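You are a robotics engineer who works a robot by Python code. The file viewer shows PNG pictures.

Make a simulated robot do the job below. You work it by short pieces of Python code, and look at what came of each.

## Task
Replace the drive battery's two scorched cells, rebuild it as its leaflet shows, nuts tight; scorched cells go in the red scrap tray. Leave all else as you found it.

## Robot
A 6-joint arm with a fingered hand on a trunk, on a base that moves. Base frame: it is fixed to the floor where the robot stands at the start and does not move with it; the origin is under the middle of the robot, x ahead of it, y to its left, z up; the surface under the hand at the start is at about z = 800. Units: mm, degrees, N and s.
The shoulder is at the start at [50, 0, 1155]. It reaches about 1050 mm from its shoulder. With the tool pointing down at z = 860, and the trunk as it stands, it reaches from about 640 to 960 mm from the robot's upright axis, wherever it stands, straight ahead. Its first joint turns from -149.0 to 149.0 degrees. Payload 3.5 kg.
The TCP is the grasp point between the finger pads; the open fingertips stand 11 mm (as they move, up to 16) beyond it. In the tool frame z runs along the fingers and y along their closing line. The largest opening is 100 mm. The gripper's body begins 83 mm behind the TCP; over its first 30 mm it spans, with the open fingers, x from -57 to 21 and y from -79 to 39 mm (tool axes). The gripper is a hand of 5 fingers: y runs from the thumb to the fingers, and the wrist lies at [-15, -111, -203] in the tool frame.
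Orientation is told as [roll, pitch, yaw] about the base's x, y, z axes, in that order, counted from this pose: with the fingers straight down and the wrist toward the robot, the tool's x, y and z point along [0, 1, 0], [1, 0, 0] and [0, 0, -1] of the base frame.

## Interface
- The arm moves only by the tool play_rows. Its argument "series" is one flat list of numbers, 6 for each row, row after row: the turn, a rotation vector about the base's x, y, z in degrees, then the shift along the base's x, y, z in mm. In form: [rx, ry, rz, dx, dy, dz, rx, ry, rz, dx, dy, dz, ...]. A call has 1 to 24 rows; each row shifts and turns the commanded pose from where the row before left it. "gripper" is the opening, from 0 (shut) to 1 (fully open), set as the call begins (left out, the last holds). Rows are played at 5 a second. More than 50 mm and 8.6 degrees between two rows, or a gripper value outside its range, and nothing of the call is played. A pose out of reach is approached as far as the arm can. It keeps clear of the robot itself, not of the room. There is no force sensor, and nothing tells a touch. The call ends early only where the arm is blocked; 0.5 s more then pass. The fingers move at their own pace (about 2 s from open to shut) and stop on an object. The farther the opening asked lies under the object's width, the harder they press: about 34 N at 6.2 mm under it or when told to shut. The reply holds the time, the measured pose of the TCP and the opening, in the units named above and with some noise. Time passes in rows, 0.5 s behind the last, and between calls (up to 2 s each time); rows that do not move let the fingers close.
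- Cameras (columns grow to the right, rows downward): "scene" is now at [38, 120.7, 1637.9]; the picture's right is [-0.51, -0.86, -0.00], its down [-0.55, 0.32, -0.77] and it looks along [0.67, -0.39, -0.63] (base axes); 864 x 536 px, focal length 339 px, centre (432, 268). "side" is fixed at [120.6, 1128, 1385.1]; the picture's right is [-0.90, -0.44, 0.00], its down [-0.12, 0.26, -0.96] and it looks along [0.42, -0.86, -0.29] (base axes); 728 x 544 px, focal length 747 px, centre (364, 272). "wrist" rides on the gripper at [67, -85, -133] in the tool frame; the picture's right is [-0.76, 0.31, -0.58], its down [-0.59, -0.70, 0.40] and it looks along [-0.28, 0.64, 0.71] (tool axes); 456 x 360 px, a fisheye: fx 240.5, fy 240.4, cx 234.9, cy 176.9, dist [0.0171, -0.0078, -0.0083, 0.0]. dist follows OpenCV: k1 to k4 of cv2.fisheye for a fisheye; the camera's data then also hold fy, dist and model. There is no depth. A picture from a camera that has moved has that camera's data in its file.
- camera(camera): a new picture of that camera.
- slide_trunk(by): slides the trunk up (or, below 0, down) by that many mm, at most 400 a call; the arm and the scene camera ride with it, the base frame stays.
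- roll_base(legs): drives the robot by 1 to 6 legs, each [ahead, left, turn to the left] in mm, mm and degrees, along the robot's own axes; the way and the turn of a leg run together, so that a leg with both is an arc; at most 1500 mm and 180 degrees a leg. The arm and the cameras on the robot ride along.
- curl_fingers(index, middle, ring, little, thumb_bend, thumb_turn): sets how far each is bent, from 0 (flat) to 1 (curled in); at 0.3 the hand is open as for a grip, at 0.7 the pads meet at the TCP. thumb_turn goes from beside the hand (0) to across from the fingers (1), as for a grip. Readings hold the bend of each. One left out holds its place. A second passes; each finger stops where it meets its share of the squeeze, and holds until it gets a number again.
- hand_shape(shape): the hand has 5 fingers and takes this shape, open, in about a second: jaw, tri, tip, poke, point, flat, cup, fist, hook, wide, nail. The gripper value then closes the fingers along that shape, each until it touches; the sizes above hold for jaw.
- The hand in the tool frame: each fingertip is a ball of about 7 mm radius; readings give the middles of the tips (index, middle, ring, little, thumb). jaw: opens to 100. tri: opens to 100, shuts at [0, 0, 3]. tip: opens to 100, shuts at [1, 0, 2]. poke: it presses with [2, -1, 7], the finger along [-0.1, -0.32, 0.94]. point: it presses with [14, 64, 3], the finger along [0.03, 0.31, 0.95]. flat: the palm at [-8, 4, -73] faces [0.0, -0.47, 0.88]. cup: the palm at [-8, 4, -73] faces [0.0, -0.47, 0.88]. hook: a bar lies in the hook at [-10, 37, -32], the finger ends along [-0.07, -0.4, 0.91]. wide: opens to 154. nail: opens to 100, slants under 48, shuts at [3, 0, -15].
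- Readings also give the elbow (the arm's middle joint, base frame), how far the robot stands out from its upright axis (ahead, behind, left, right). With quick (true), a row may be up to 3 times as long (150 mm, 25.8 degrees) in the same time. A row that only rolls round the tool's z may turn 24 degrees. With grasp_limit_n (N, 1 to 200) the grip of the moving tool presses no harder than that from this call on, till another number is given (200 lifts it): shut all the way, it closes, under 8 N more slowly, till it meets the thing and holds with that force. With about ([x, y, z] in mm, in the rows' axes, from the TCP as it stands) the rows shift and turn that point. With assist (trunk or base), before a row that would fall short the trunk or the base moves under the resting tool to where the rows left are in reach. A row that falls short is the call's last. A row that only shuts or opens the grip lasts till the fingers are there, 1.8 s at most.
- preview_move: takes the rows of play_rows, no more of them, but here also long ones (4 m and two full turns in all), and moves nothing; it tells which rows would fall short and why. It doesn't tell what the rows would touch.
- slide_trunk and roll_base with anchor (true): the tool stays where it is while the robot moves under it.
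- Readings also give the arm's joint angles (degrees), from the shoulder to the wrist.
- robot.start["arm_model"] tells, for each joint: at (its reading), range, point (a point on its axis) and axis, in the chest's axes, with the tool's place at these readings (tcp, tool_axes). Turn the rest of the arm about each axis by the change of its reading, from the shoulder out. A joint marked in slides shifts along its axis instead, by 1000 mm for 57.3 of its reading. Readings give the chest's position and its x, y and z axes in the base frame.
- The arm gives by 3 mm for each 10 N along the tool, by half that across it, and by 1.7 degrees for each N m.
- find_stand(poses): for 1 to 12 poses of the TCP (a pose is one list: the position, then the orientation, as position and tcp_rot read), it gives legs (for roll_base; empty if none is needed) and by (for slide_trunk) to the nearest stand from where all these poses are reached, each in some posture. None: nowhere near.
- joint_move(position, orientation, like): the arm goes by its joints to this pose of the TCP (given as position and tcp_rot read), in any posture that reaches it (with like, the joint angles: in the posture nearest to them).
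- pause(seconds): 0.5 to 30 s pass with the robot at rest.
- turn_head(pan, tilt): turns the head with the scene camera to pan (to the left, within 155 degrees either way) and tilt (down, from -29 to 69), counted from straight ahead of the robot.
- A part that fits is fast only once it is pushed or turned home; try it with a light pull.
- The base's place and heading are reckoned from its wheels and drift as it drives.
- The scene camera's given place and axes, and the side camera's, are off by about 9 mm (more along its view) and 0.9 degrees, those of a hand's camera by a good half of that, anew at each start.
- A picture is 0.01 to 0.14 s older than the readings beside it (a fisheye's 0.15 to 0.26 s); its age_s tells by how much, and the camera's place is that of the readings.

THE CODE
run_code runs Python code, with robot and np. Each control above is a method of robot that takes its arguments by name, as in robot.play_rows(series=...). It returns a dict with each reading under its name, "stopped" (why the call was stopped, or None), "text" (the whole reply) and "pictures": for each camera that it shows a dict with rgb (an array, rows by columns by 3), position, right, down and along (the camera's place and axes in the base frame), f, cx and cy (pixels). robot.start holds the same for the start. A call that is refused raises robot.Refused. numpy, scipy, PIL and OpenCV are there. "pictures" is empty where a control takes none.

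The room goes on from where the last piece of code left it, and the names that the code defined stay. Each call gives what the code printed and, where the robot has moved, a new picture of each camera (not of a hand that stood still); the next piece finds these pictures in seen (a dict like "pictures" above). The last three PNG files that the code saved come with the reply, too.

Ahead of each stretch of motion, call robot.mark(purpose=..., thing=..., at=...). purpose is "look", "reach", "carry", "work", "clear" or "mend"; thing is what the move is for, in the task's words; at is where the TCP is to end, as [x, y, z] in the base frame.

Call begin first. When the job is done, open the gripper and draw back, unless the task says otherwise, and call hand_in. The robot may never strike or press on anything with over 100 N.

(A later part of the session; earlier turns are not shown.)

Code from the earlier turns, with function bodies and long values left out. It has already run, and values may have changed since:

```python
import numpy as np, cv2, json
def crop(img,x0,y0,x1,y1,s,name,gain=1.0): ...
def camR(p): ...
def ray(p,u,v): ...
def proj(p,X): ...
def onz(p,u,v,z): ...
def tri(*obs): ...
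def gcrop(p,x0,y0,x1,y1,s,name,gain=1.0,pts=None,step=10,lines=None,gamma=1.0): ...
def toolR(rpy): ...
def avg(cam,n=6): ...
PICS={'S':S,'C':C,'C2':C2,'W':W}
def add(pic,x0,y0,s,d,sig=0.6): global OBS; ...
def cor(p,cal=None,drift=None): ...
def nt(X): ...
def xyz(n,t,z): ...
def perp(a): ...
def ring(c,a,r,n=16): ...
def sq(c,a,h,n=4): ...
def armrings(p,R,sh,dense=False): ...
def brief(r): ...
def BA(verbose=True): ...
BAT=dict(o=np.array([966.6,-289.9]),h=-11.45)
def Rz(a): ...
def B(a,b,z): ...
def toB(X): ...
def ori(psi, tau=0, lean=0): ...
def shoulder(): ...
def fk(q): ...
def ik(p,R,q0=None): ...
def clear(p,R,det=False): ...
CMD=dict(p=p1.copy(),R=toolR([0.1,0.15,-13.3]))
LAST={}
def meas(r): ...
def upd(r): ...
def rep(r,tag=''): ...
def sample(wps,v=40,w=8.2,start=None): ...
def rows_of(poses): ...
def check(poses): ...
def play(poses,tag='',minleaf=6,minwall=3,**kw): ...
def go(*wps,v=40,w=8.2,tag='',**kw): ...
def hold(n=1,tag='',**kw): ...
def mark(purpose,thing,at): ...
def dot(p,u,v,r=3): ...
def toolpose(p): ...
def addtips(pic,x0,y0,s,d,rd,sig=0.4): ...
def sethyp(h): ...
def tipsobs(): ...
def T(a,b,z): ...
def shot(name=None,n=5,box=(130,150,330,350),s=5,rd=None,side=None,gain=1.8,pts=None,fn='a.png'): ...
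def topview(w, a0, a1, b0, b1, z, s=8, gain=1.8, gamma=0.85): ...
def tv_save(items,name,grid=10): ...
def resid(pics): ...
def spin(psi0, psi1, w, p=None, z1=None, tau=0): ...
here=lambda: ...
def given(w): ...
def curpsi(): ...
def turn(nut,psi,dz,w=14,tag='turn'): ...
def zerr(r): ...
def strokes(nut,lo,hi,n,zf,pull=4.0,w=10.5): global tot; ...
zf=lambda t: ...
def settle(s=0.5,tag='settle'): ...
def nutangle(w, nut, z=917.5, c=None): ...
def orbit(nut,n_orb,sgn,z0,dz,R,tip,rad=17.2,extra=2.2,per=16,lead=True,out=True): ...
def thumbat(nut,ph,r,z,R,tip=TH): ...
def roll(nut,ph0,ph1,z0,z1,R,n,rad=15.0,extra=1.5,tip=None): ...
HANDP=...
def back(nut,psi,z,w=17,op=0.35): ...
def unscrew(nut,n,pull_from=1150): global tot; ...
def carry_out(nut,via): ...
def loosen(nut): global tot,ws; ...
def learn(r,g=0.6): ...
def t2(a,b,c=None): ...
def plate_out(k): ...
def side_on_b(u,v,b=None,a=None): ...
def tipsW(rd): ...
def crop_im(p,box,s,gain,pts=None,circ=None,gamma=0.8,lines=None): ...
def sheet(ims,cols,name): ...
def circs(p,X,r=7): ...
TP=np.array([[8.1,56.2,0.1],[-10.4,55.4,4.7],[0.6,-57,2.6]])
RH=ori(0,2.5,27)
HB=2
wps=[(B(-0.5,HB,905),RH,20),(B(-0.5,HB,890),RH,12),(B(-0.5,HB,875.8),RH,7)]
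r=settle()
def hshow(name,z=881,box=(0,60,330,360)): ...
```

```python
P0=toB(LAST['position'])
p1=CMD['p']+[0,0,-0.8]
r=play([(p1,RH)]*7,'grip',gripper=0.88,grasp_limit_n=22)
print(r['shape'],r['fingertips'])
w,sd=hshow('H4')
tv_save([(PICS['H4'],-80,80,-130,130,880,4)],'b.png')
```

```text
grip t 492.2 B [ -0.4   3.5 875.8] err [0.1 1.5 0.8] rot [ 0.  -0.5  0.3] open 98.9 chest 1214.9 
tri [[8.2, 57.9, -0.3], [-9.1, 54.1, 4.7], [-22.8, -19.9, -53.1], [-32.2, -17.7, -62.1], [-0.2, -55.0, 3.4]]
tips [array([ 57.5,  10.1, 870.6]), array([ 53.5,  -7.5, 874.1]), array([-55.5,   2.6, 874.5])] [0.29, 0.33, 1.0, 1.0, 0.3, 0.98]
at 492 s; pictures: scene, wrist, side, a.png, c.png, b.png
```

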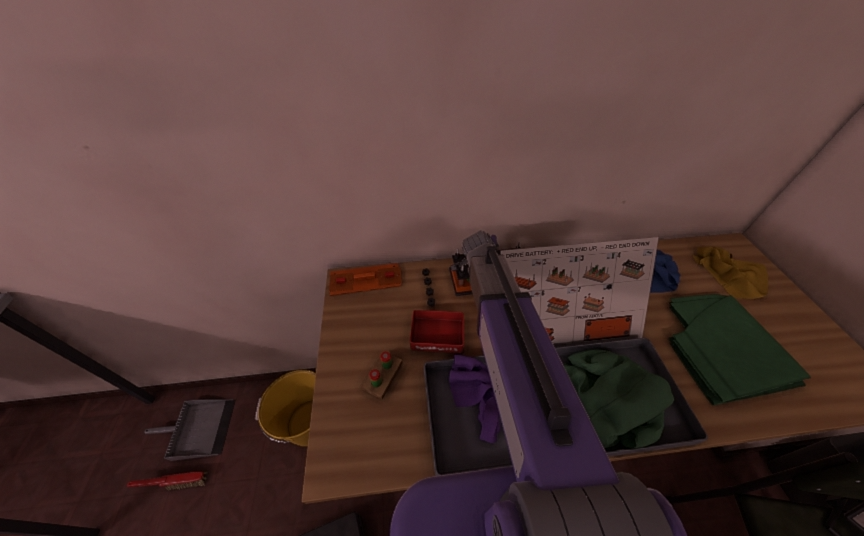

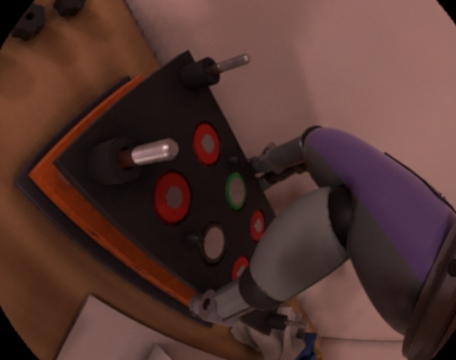

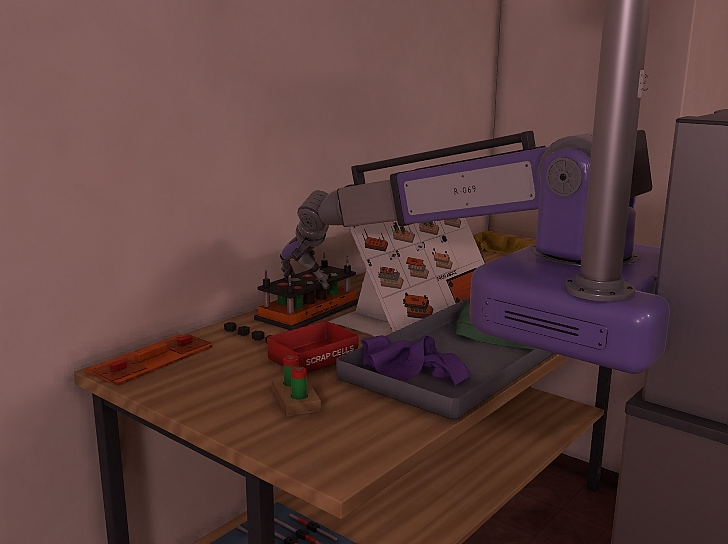

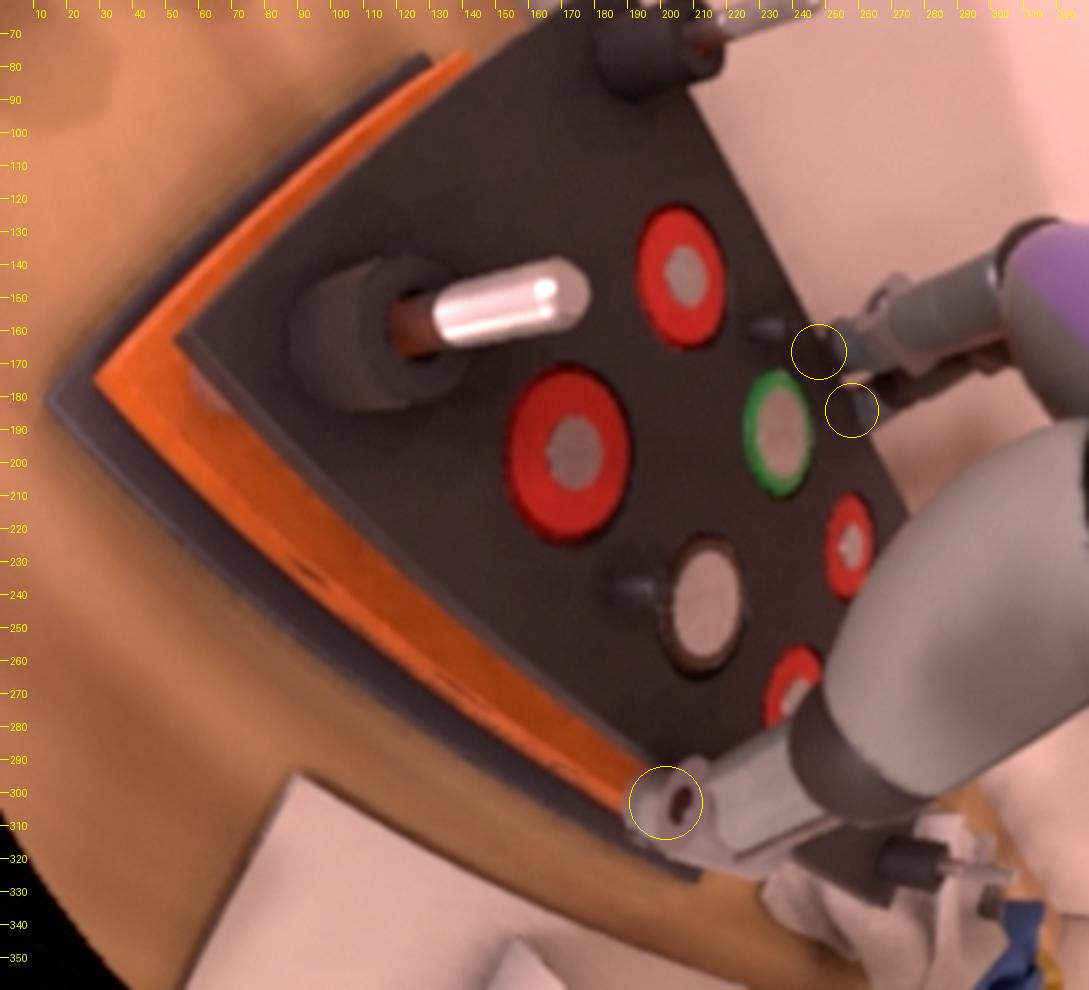

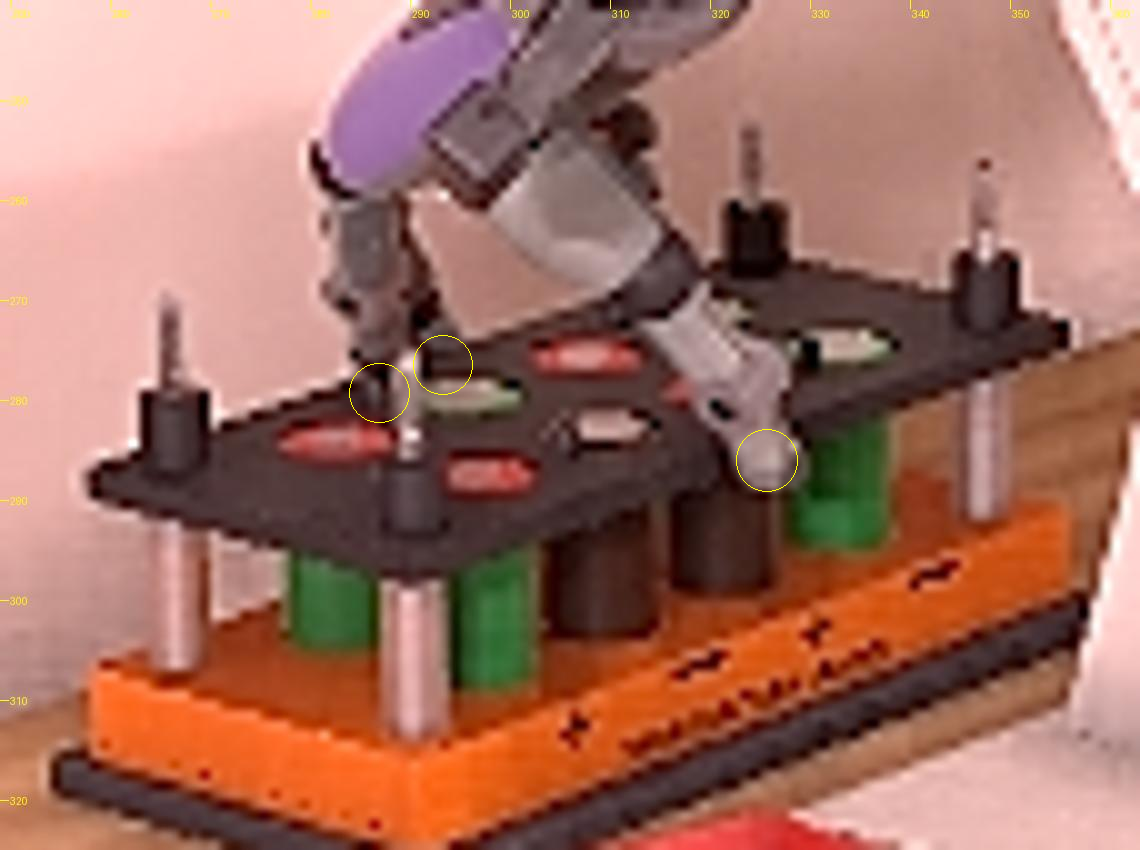

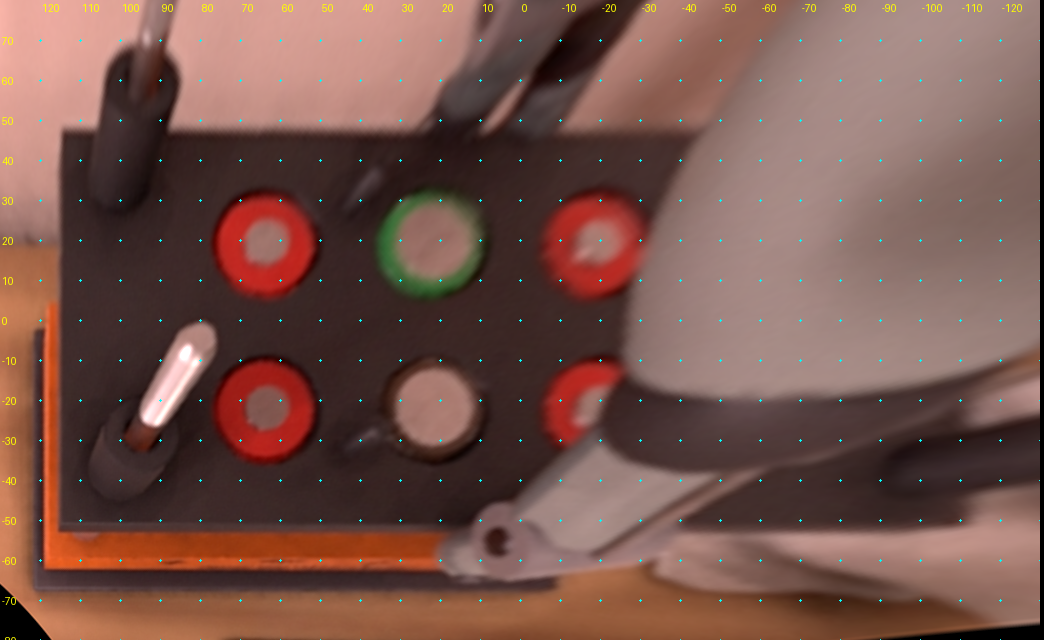

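```python
mark('carry','cell holder',B(0,HB,935))
r=go((B(0.1,HB,878),RH),(B(0.1,HB,889),RH),v=3.5,tag='lift')
r=settle()
w,sd=hshow('H5')
sheet([crop_im(PICS[k],b,5,2.2) for b in [(40,110,150,200),(180,130,290,220)] for k in ('H4','H5')],2,'b.png')
```

```text
lift t 493.7 B [  0.3   3.6 887.1] err [ 0.2  1.6 -1.9] rot [-0.1 -0.1  0.1] open 99.0 chest 1214.9 
settle t 494.2 B [ -0.5   3.2 888.1] err [-0.6  1.2 -0.9] rot [-0.1 -0.1  0.2] open 98.8 chest 1214.9 
tips [array([ 55.3,  10.9, 881.5]), array([ 53.4,  -8. , 886.1]), array([-55.6,   2.4, 887.2])] [0.3, 0.33, 1.0, 1.0, 0.3, 0.98]
at 494 s; pictures: scene, wrist, side, a.png, c.png, b.png
```

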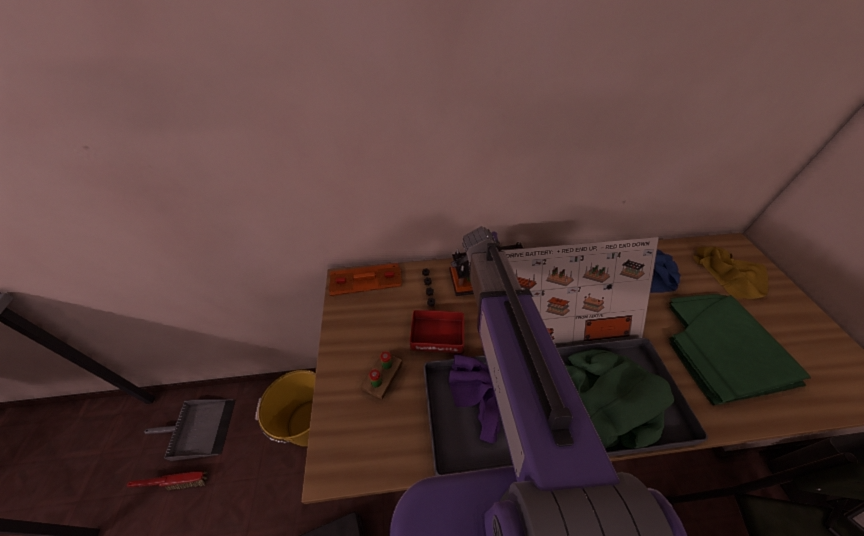

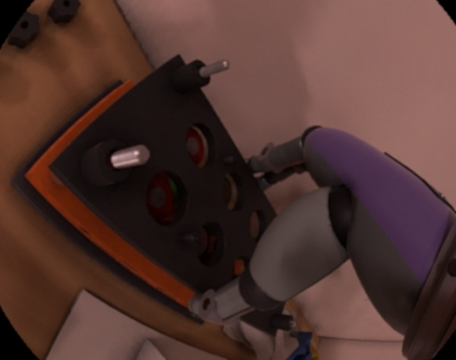

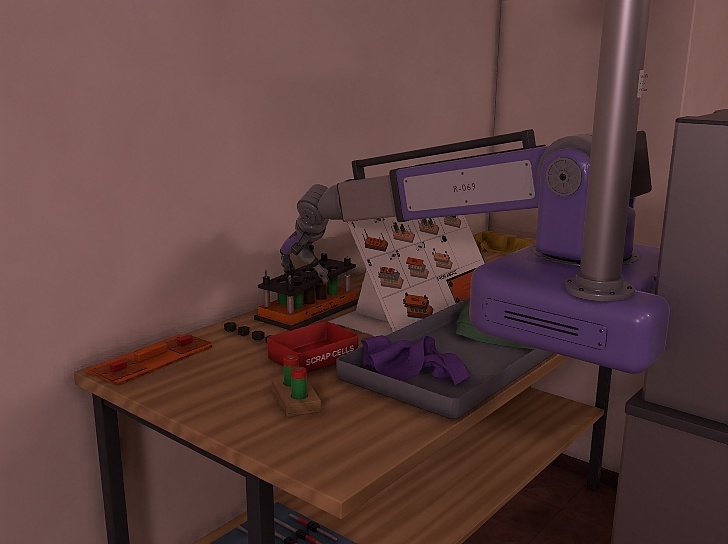

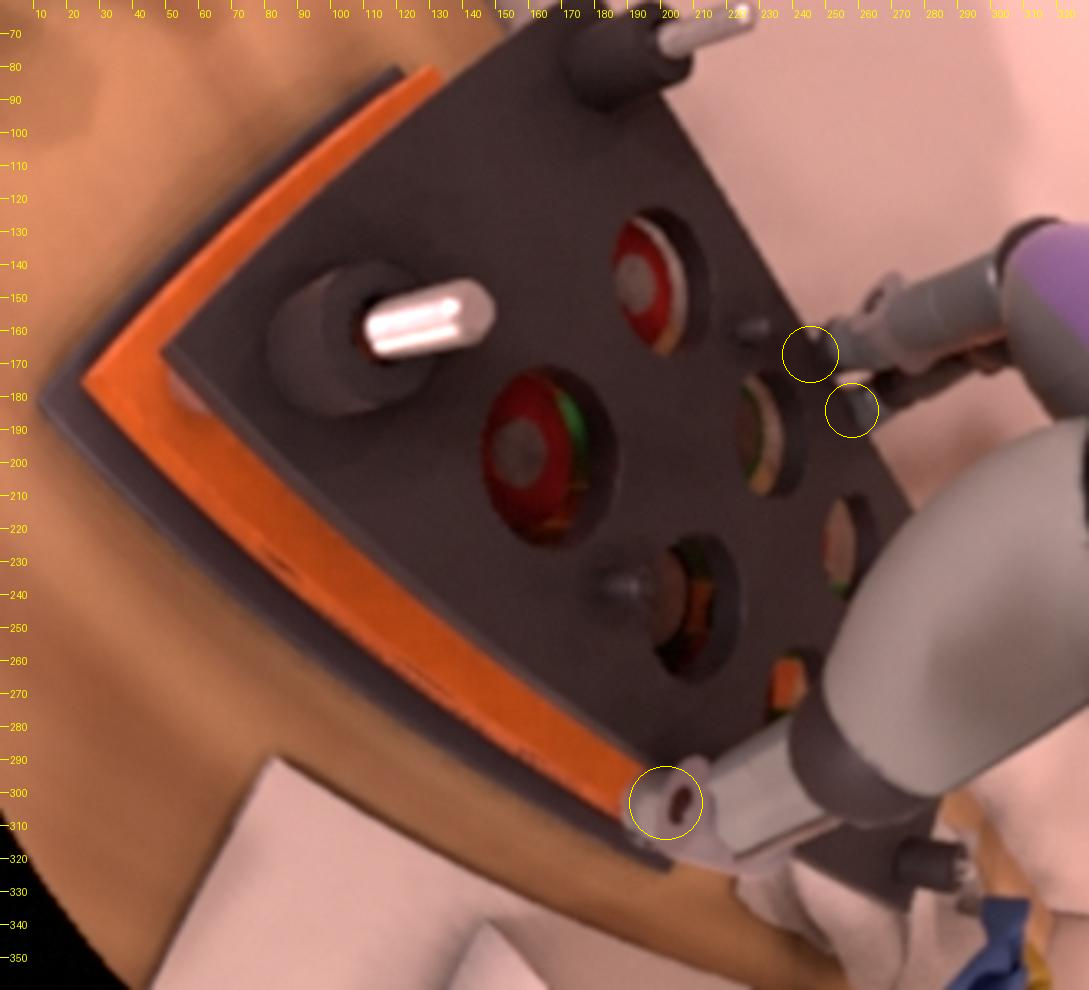

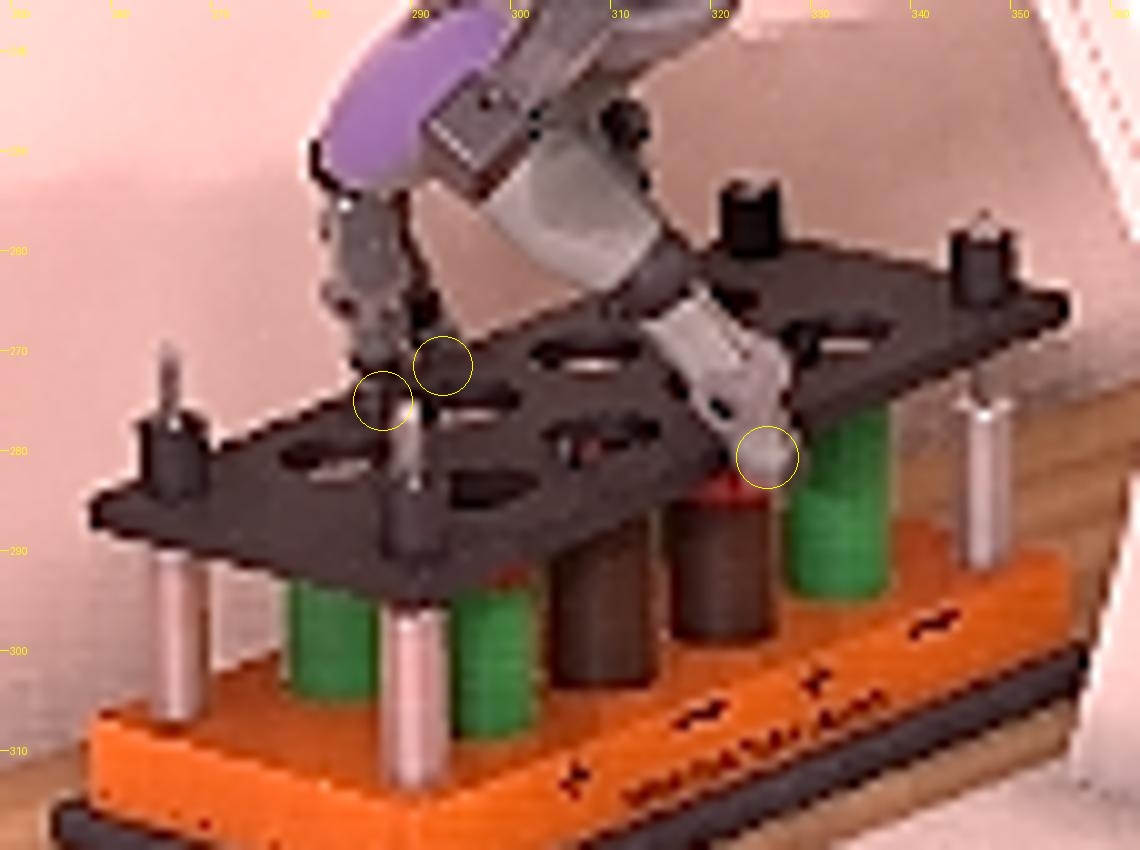

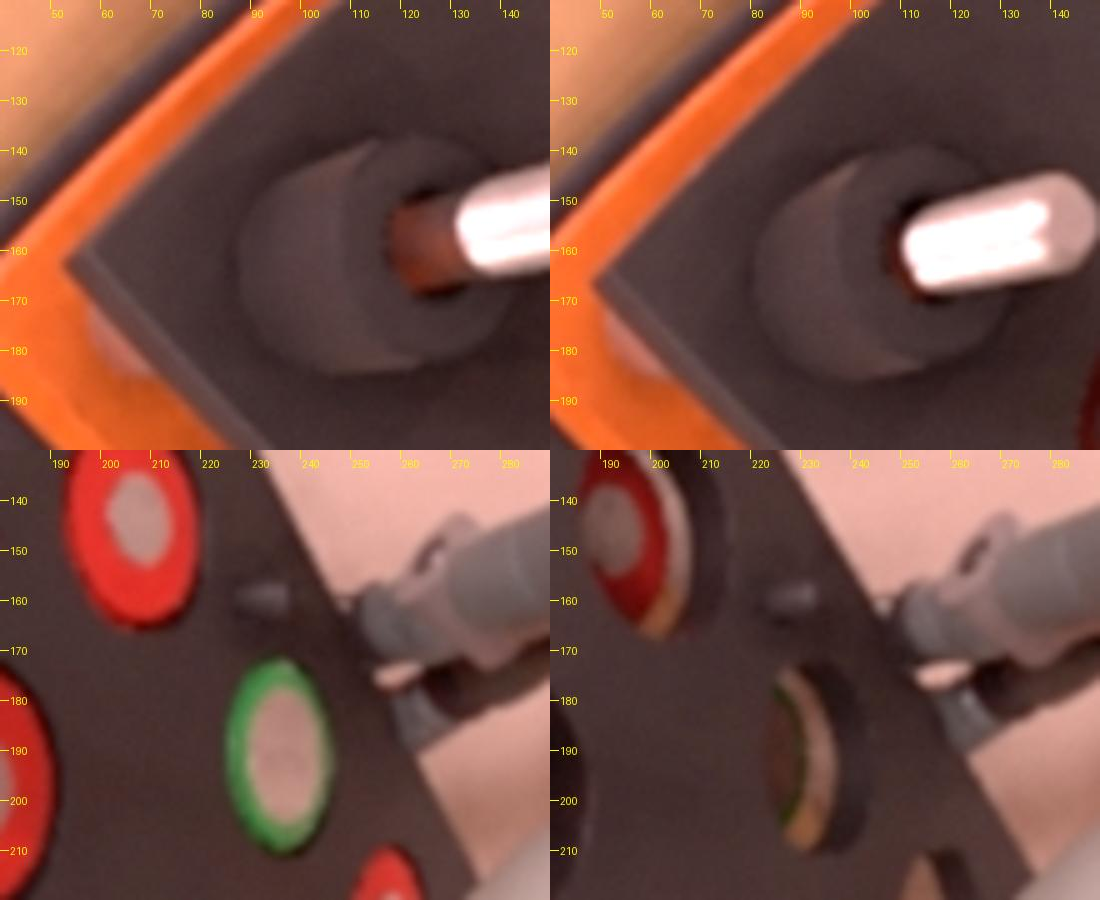

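```python
R2=ori(0,2.5,23.6)
print(check(sample([(B(0.1,HB,896),R2)],v=3,w=1.5)))
r=go((B(0.1,HB,896),R2),v=3,w=1.5,tag='level')
r=settle()
w,sd=hshow('H6')
sheet([crop_im(PICS[k],b,5,2.2) for b in [(40,110,150,200),(180,130,290,220)] for k in ('H5','H6')],2,'b.png')
```

```text
{'n': 4, 'leaf': 17, 'wall': 70, 'table': 111, 'ext': (7.2, 7.2), 'q4': 29, 'q5': (-43, -42), 'q6': 3}
level t 495.4 B [  0.4   2.7 894. ] err [ 0.3  0.7 -2. ] rot [-0.1 -0.1  0.1] open 99.0 chest 1214.9 
settle t 495.9 B [  0.4   3.2 894.5] err [ 0.3  1.2 -1.5] rot [-0.1 -0.1  0.1] open 99.0 chest 1214.9 
tips [array([ 56.2,  11.2, 888.3]), array([ 54.3,  -7.9, 891.8]), array([-54.3,   3.5, 893.1])] [0.3, 0.33, 1.0, 1.0, 0.3, 0.98]
at 496 s; pictures: scene, wrist, side, a.png, c.png, b.png
```

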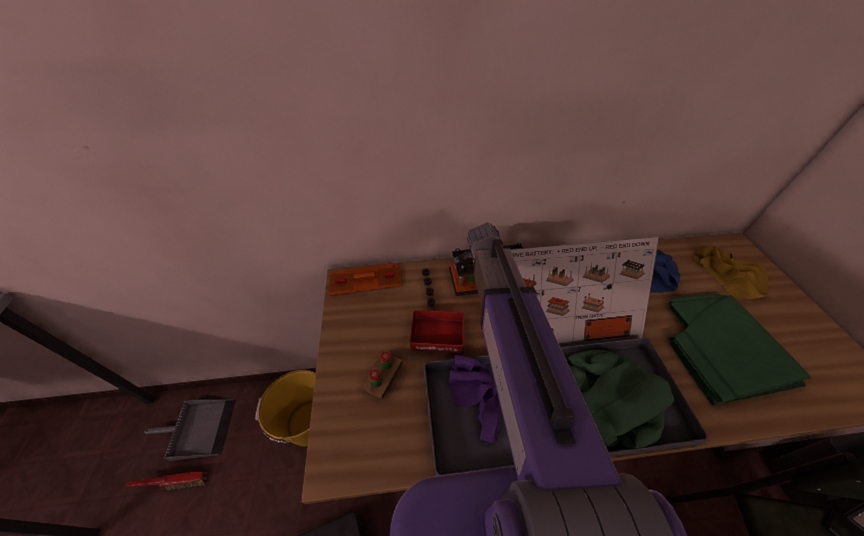

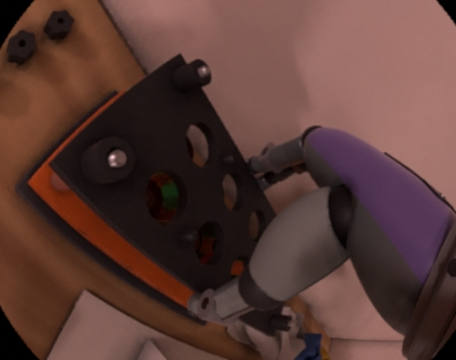

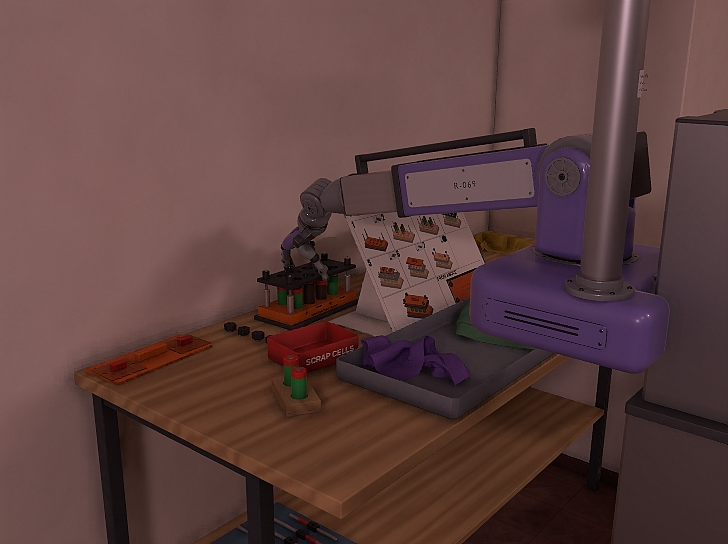

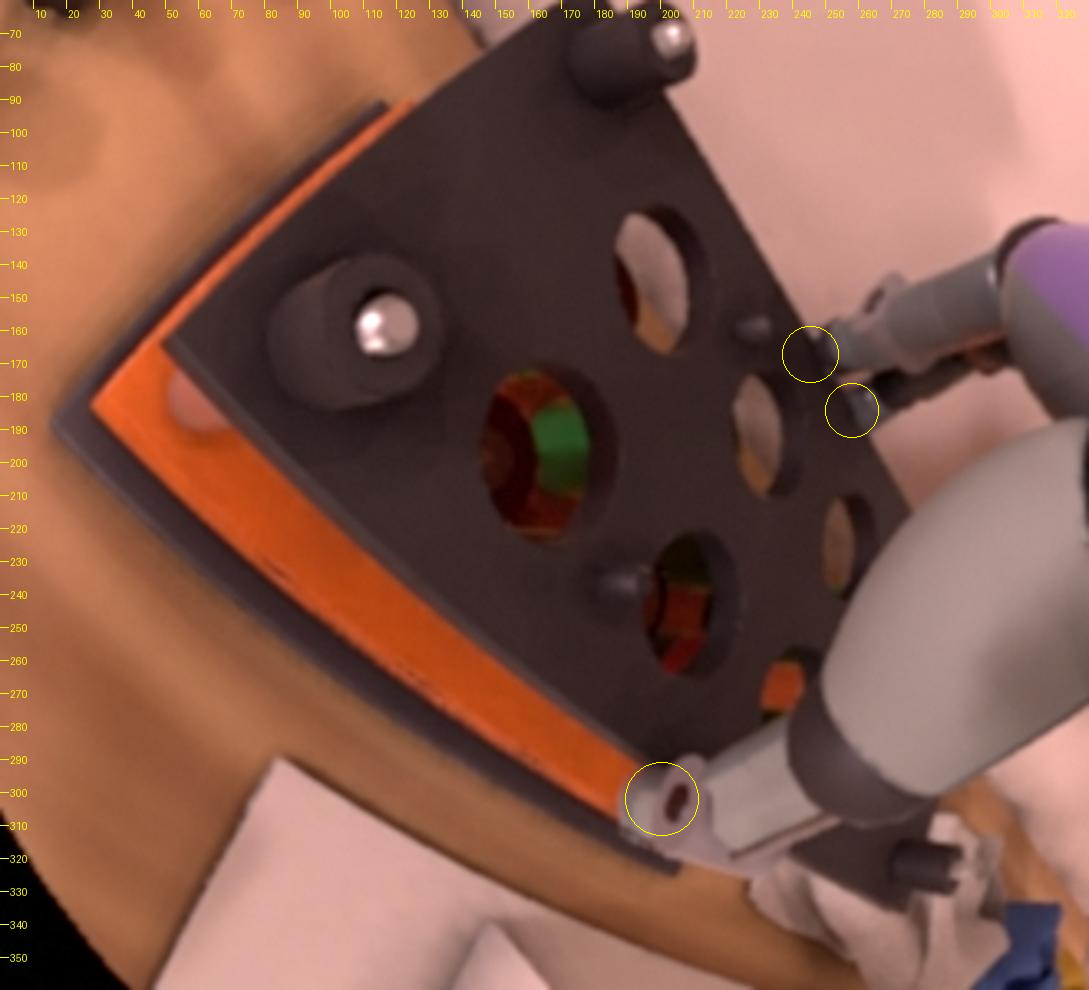

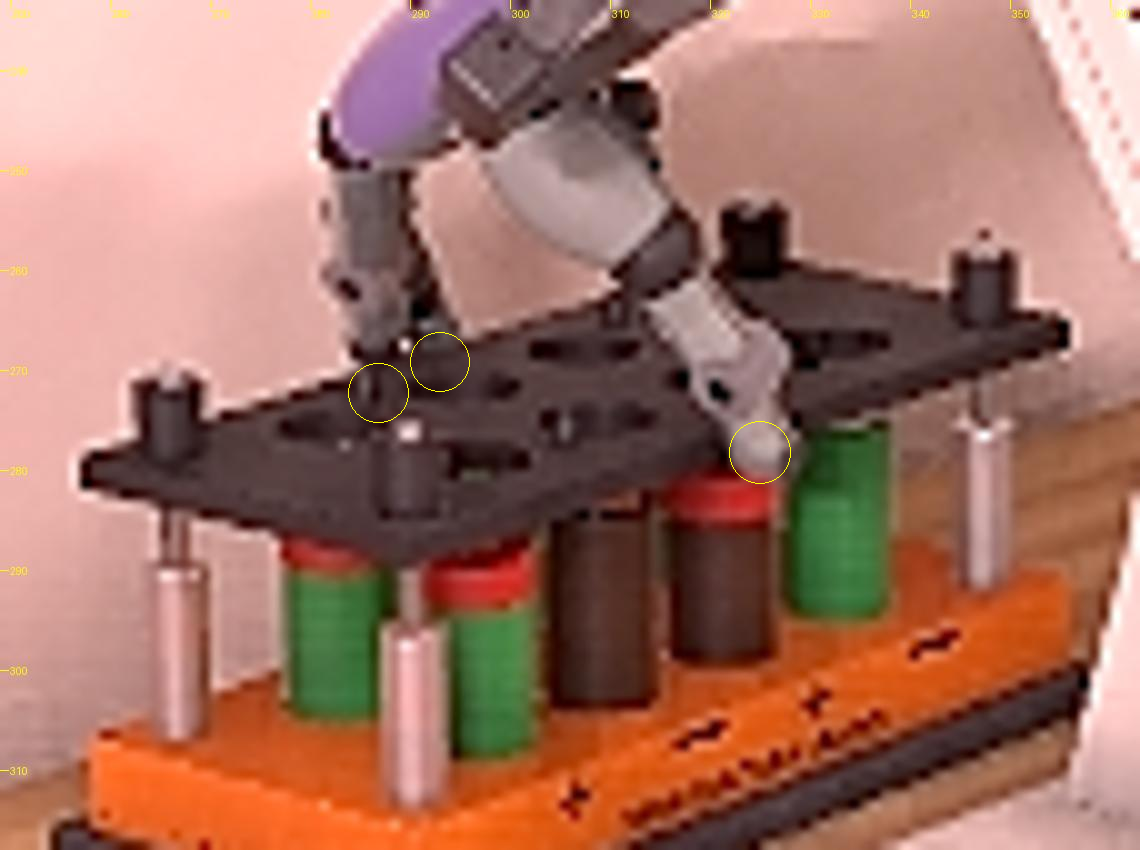

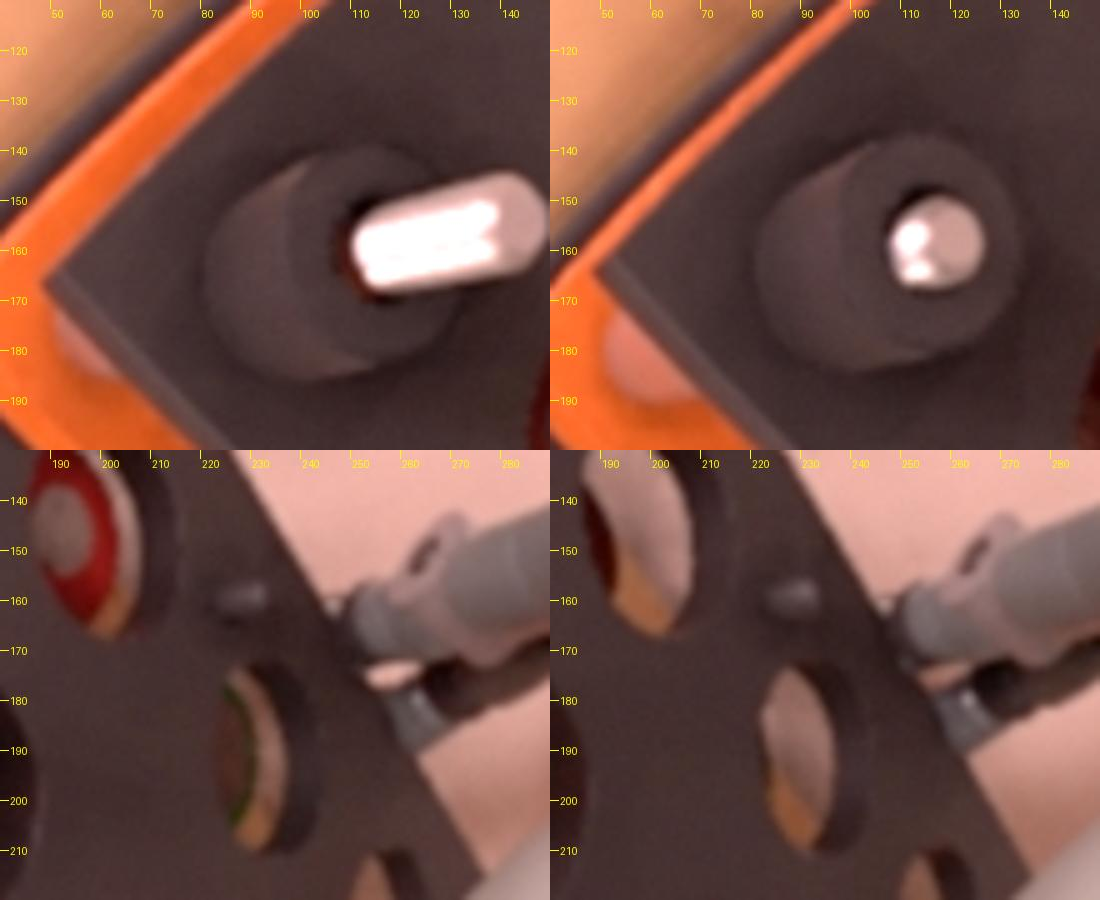

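```python
r=go((B(0.0,HB,936),R2),v=6,tag='lift')
r=settle()
w,sd=hshow('H7')
sheet([crop_im(PICS[k],b,5,2.2) for b in [(40,110,150,200),(180,130,290,220)] for k in ('H6','H7')],2,'b.png')
```

```text
lift t 497.8 B [  0.6   1.5 936.7] err [ 0.6 -0.5  0.7] rot [-0.1 -0.1  0.1] open 98.5 chest 1214.9 
settle t 498.3 B [  0.7   1.4 936.6] err [ 0.7 -0.6  0.6] rot [-0.1 -0.1  0.1] open 98.5 chest 1214.9 
tips [array([ 56.5,   9.5, 930.4]), array([ 54.5,  -9.7, 933.9]), array([-55. ,   0.8, 935.3])] [0.3, 0.33, 1.0, 1.0, 0.3, 0.98]
at 498 s; pictures: scene, wrist, side, a.png, c.png, b.png
```

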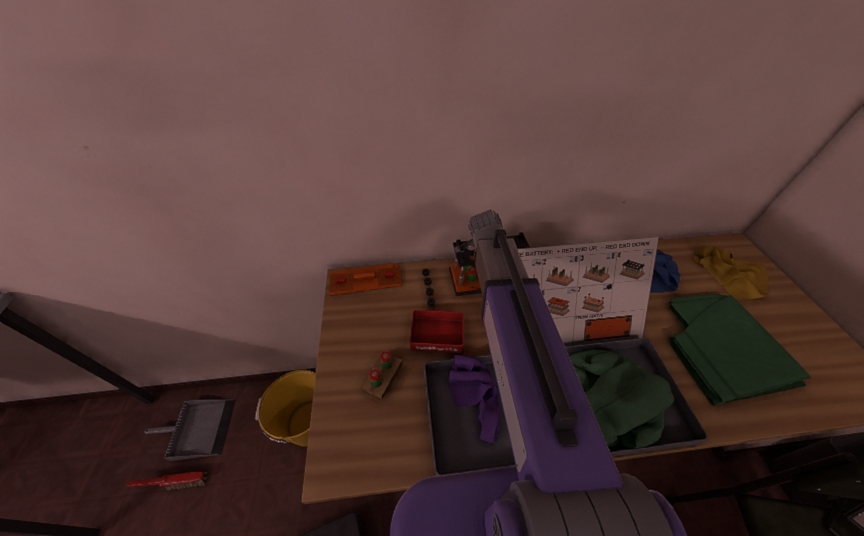

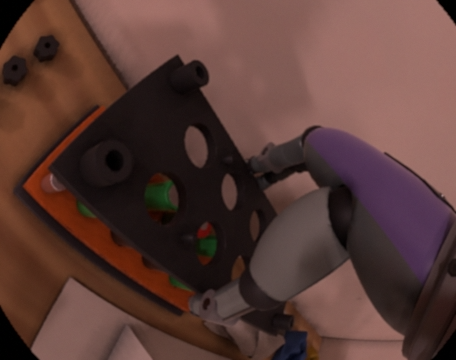

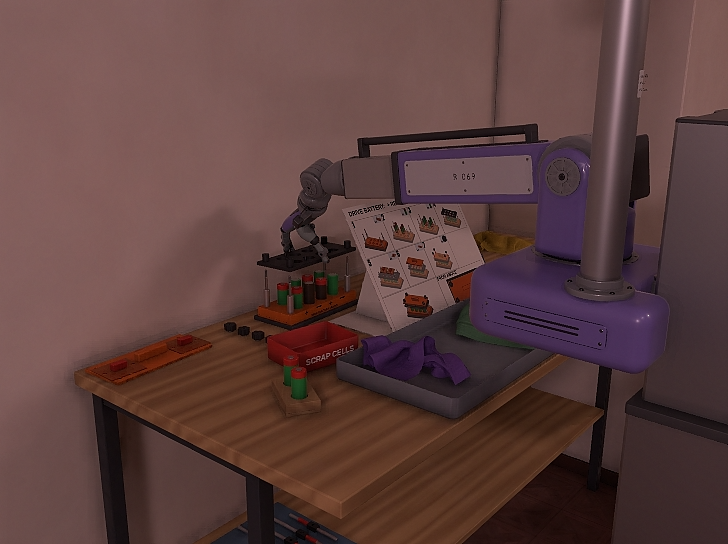

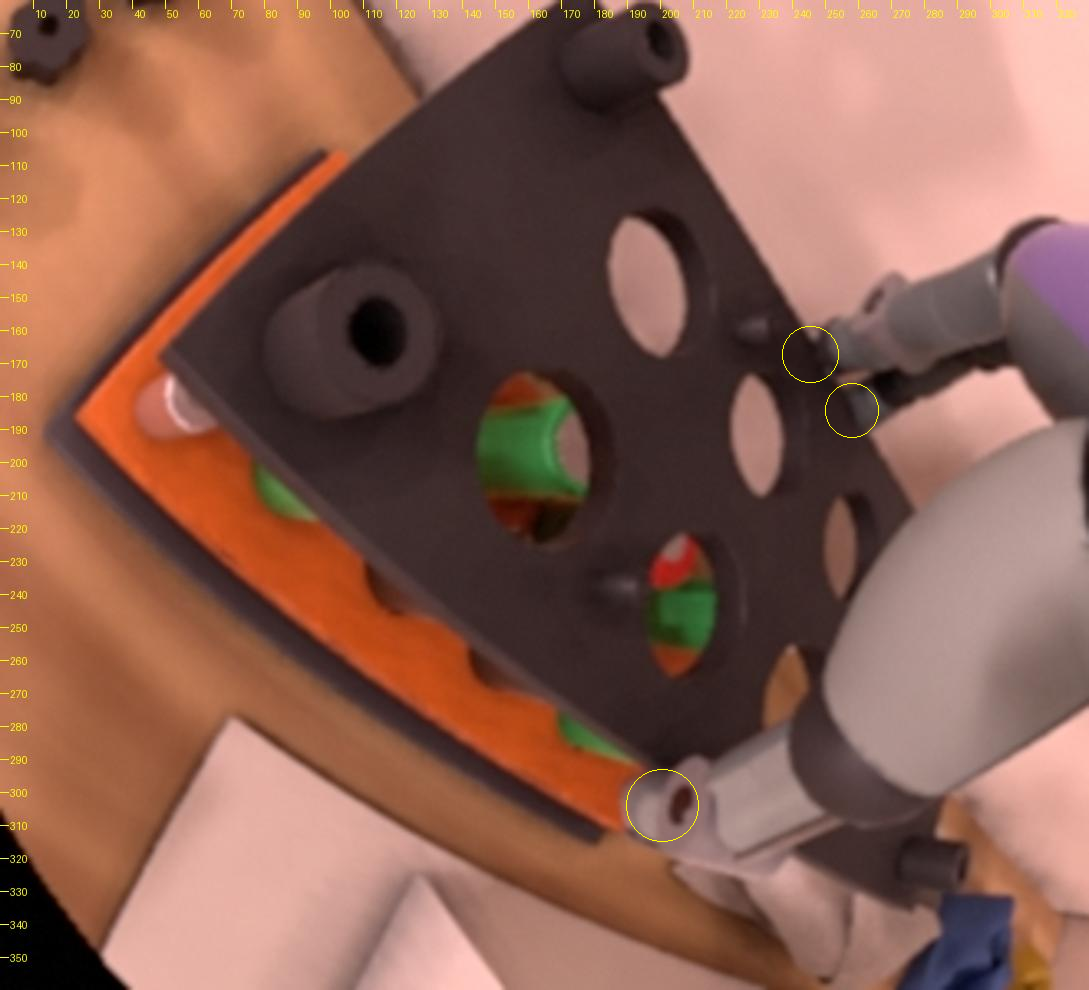

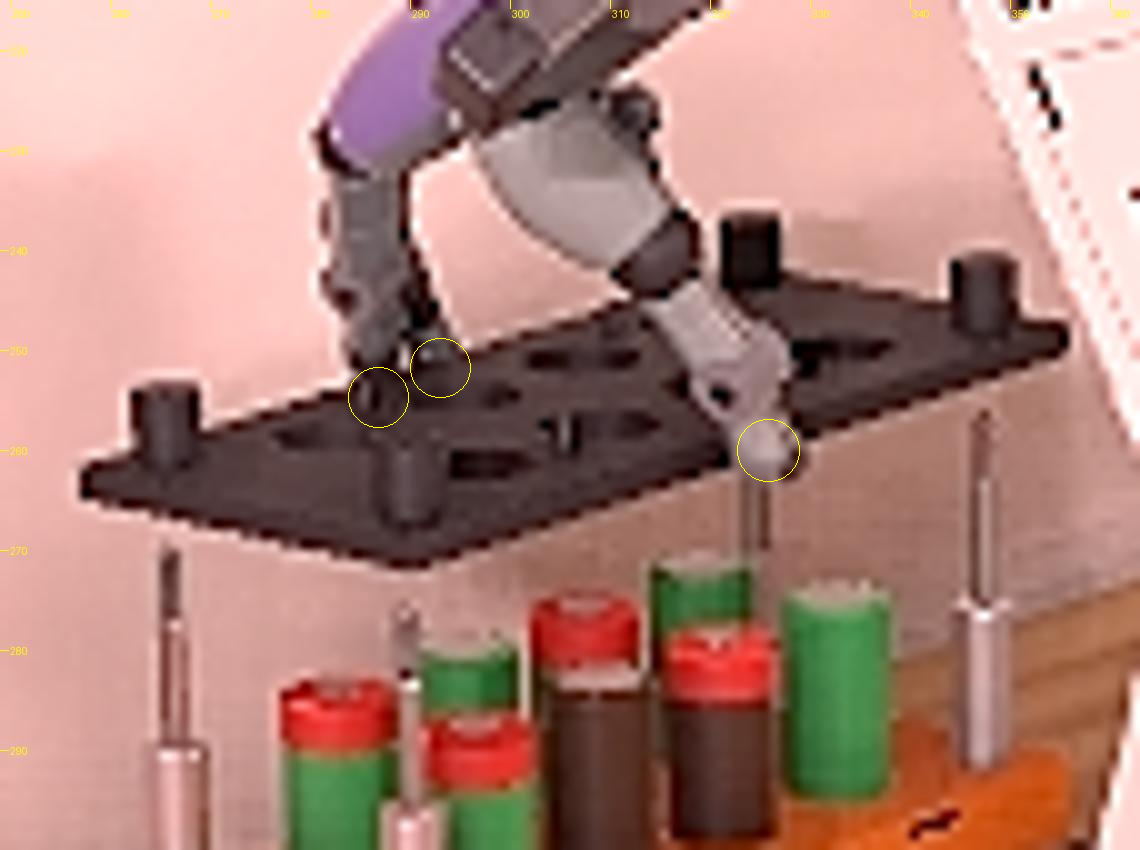

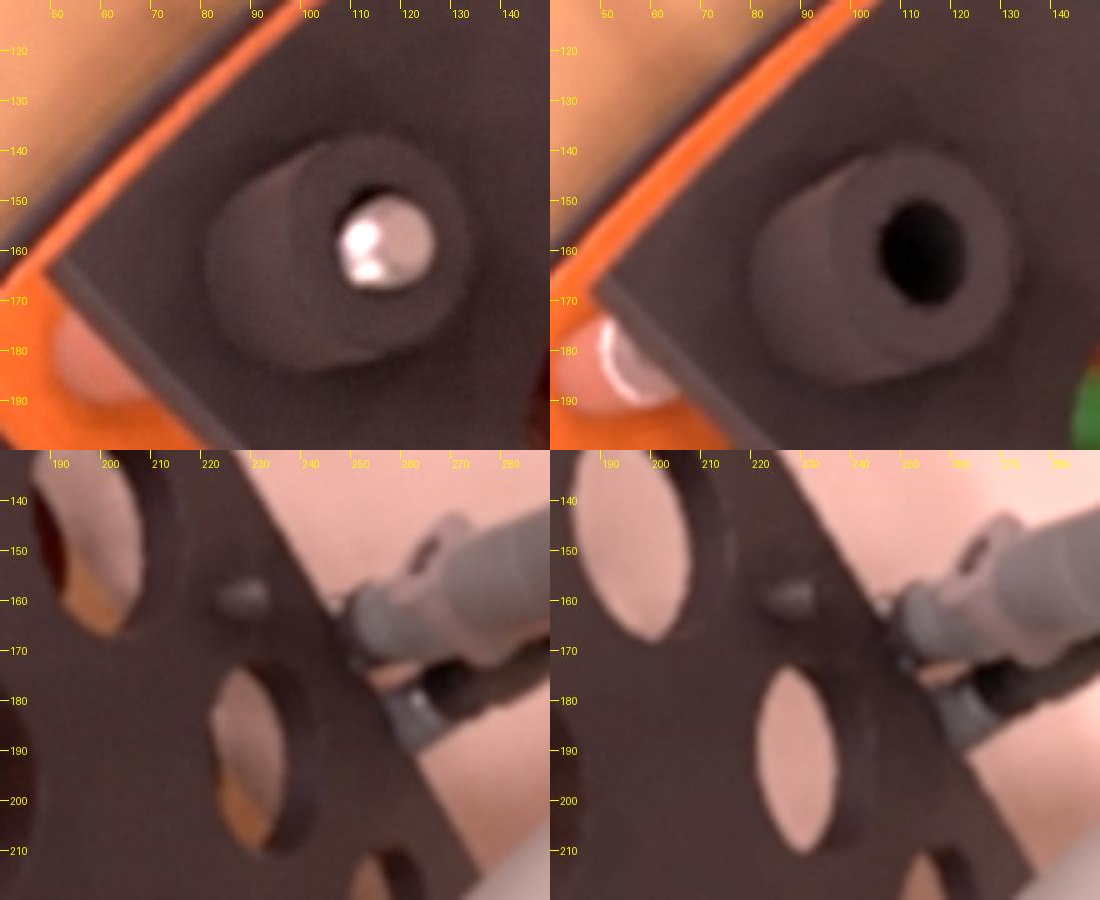

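```python
sc=avg('scene',12); PICS['SC37']=sc; sd=avg('side',12); PICS['SD38']=sd
tv_save([(sc,-480,130,80,570,801,1.9,1.8)],'a.png',grid=50)
gcrop(sd,70,300,380,440,3.8,'c.png',2.0,step=10,gamma=0.85)
print(HANDP.shape); print(np.round(HANDP[::max(1,len(HANDP)//60)]))
print(robot.start['arm_model'])
```

```text
(19, 3)
[[ -52.  -79. -110.]
 [ -52.  -62.  -85.]
 [ -52.  -20. -118.]
 [ -52.   20.  -95.]
 [ -52.   40.  -80.]
 [ -18.  -79. -110.]
 [ -18.  -62.  -85.]
 [ -18.  -20. -118.]
 [ -18.   20.  -95.]
 [ -18.   40.  -80.]
 [  18.  -79. -110.]
 [  18.  -62.  -85.]
 [  18.  -20. -118.]
 [  18.   20.  -95.]
 [  18.   40.  -80.]
 [   0.  -55.  -50.]
 [   0.  -45.  -20.]
 [ -58.   30.  -50.]
 [  24.   42.  -35.]]
{'at': [46.7, 105.46, 0.0, 10.08, 26.47, -79.35, -45.54], 'range': [[-147.0, 147.0], [38.0, 138.0], [0.0, 0.0], [0.0, 19.0], [-164.0, 164.0], [-115.0, 115.0], [-172.0, 172.0]], 'point': [[49.5, 0.4, -129.7], [49.4, 0.5, 0.3], [287.3, -252.0, 96.5], [416.8, -389.4, 148.9], [416.8, -389.4, 148.9], [482.9, -459.5, 175.6], [522.0, -459.5, 123.7]], 'axis': [[0.0005, -0.0004, -1.0], [-0.7278, -0.6858, -0.0001], [0.0, 0.0, 0.0], [0.6608, -0.7013, 0.2672], [0.6608, -0.7013, 0.2672], [-0.5698, -0.7006, -0.4296], [0.6023, -0.0002, -0.7983]], 'slides': [False, False, False, True, False, False, False], 'tcp': [594.2, -444.6, -27.2], 'tool_axes': [[-0.0001, 1.0, -0.0003], [1.0, 0.0001, 0.0006], [0.0006, -0.0003, -1.0]]}
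at 498 s; pictures: a.png, c.png
```

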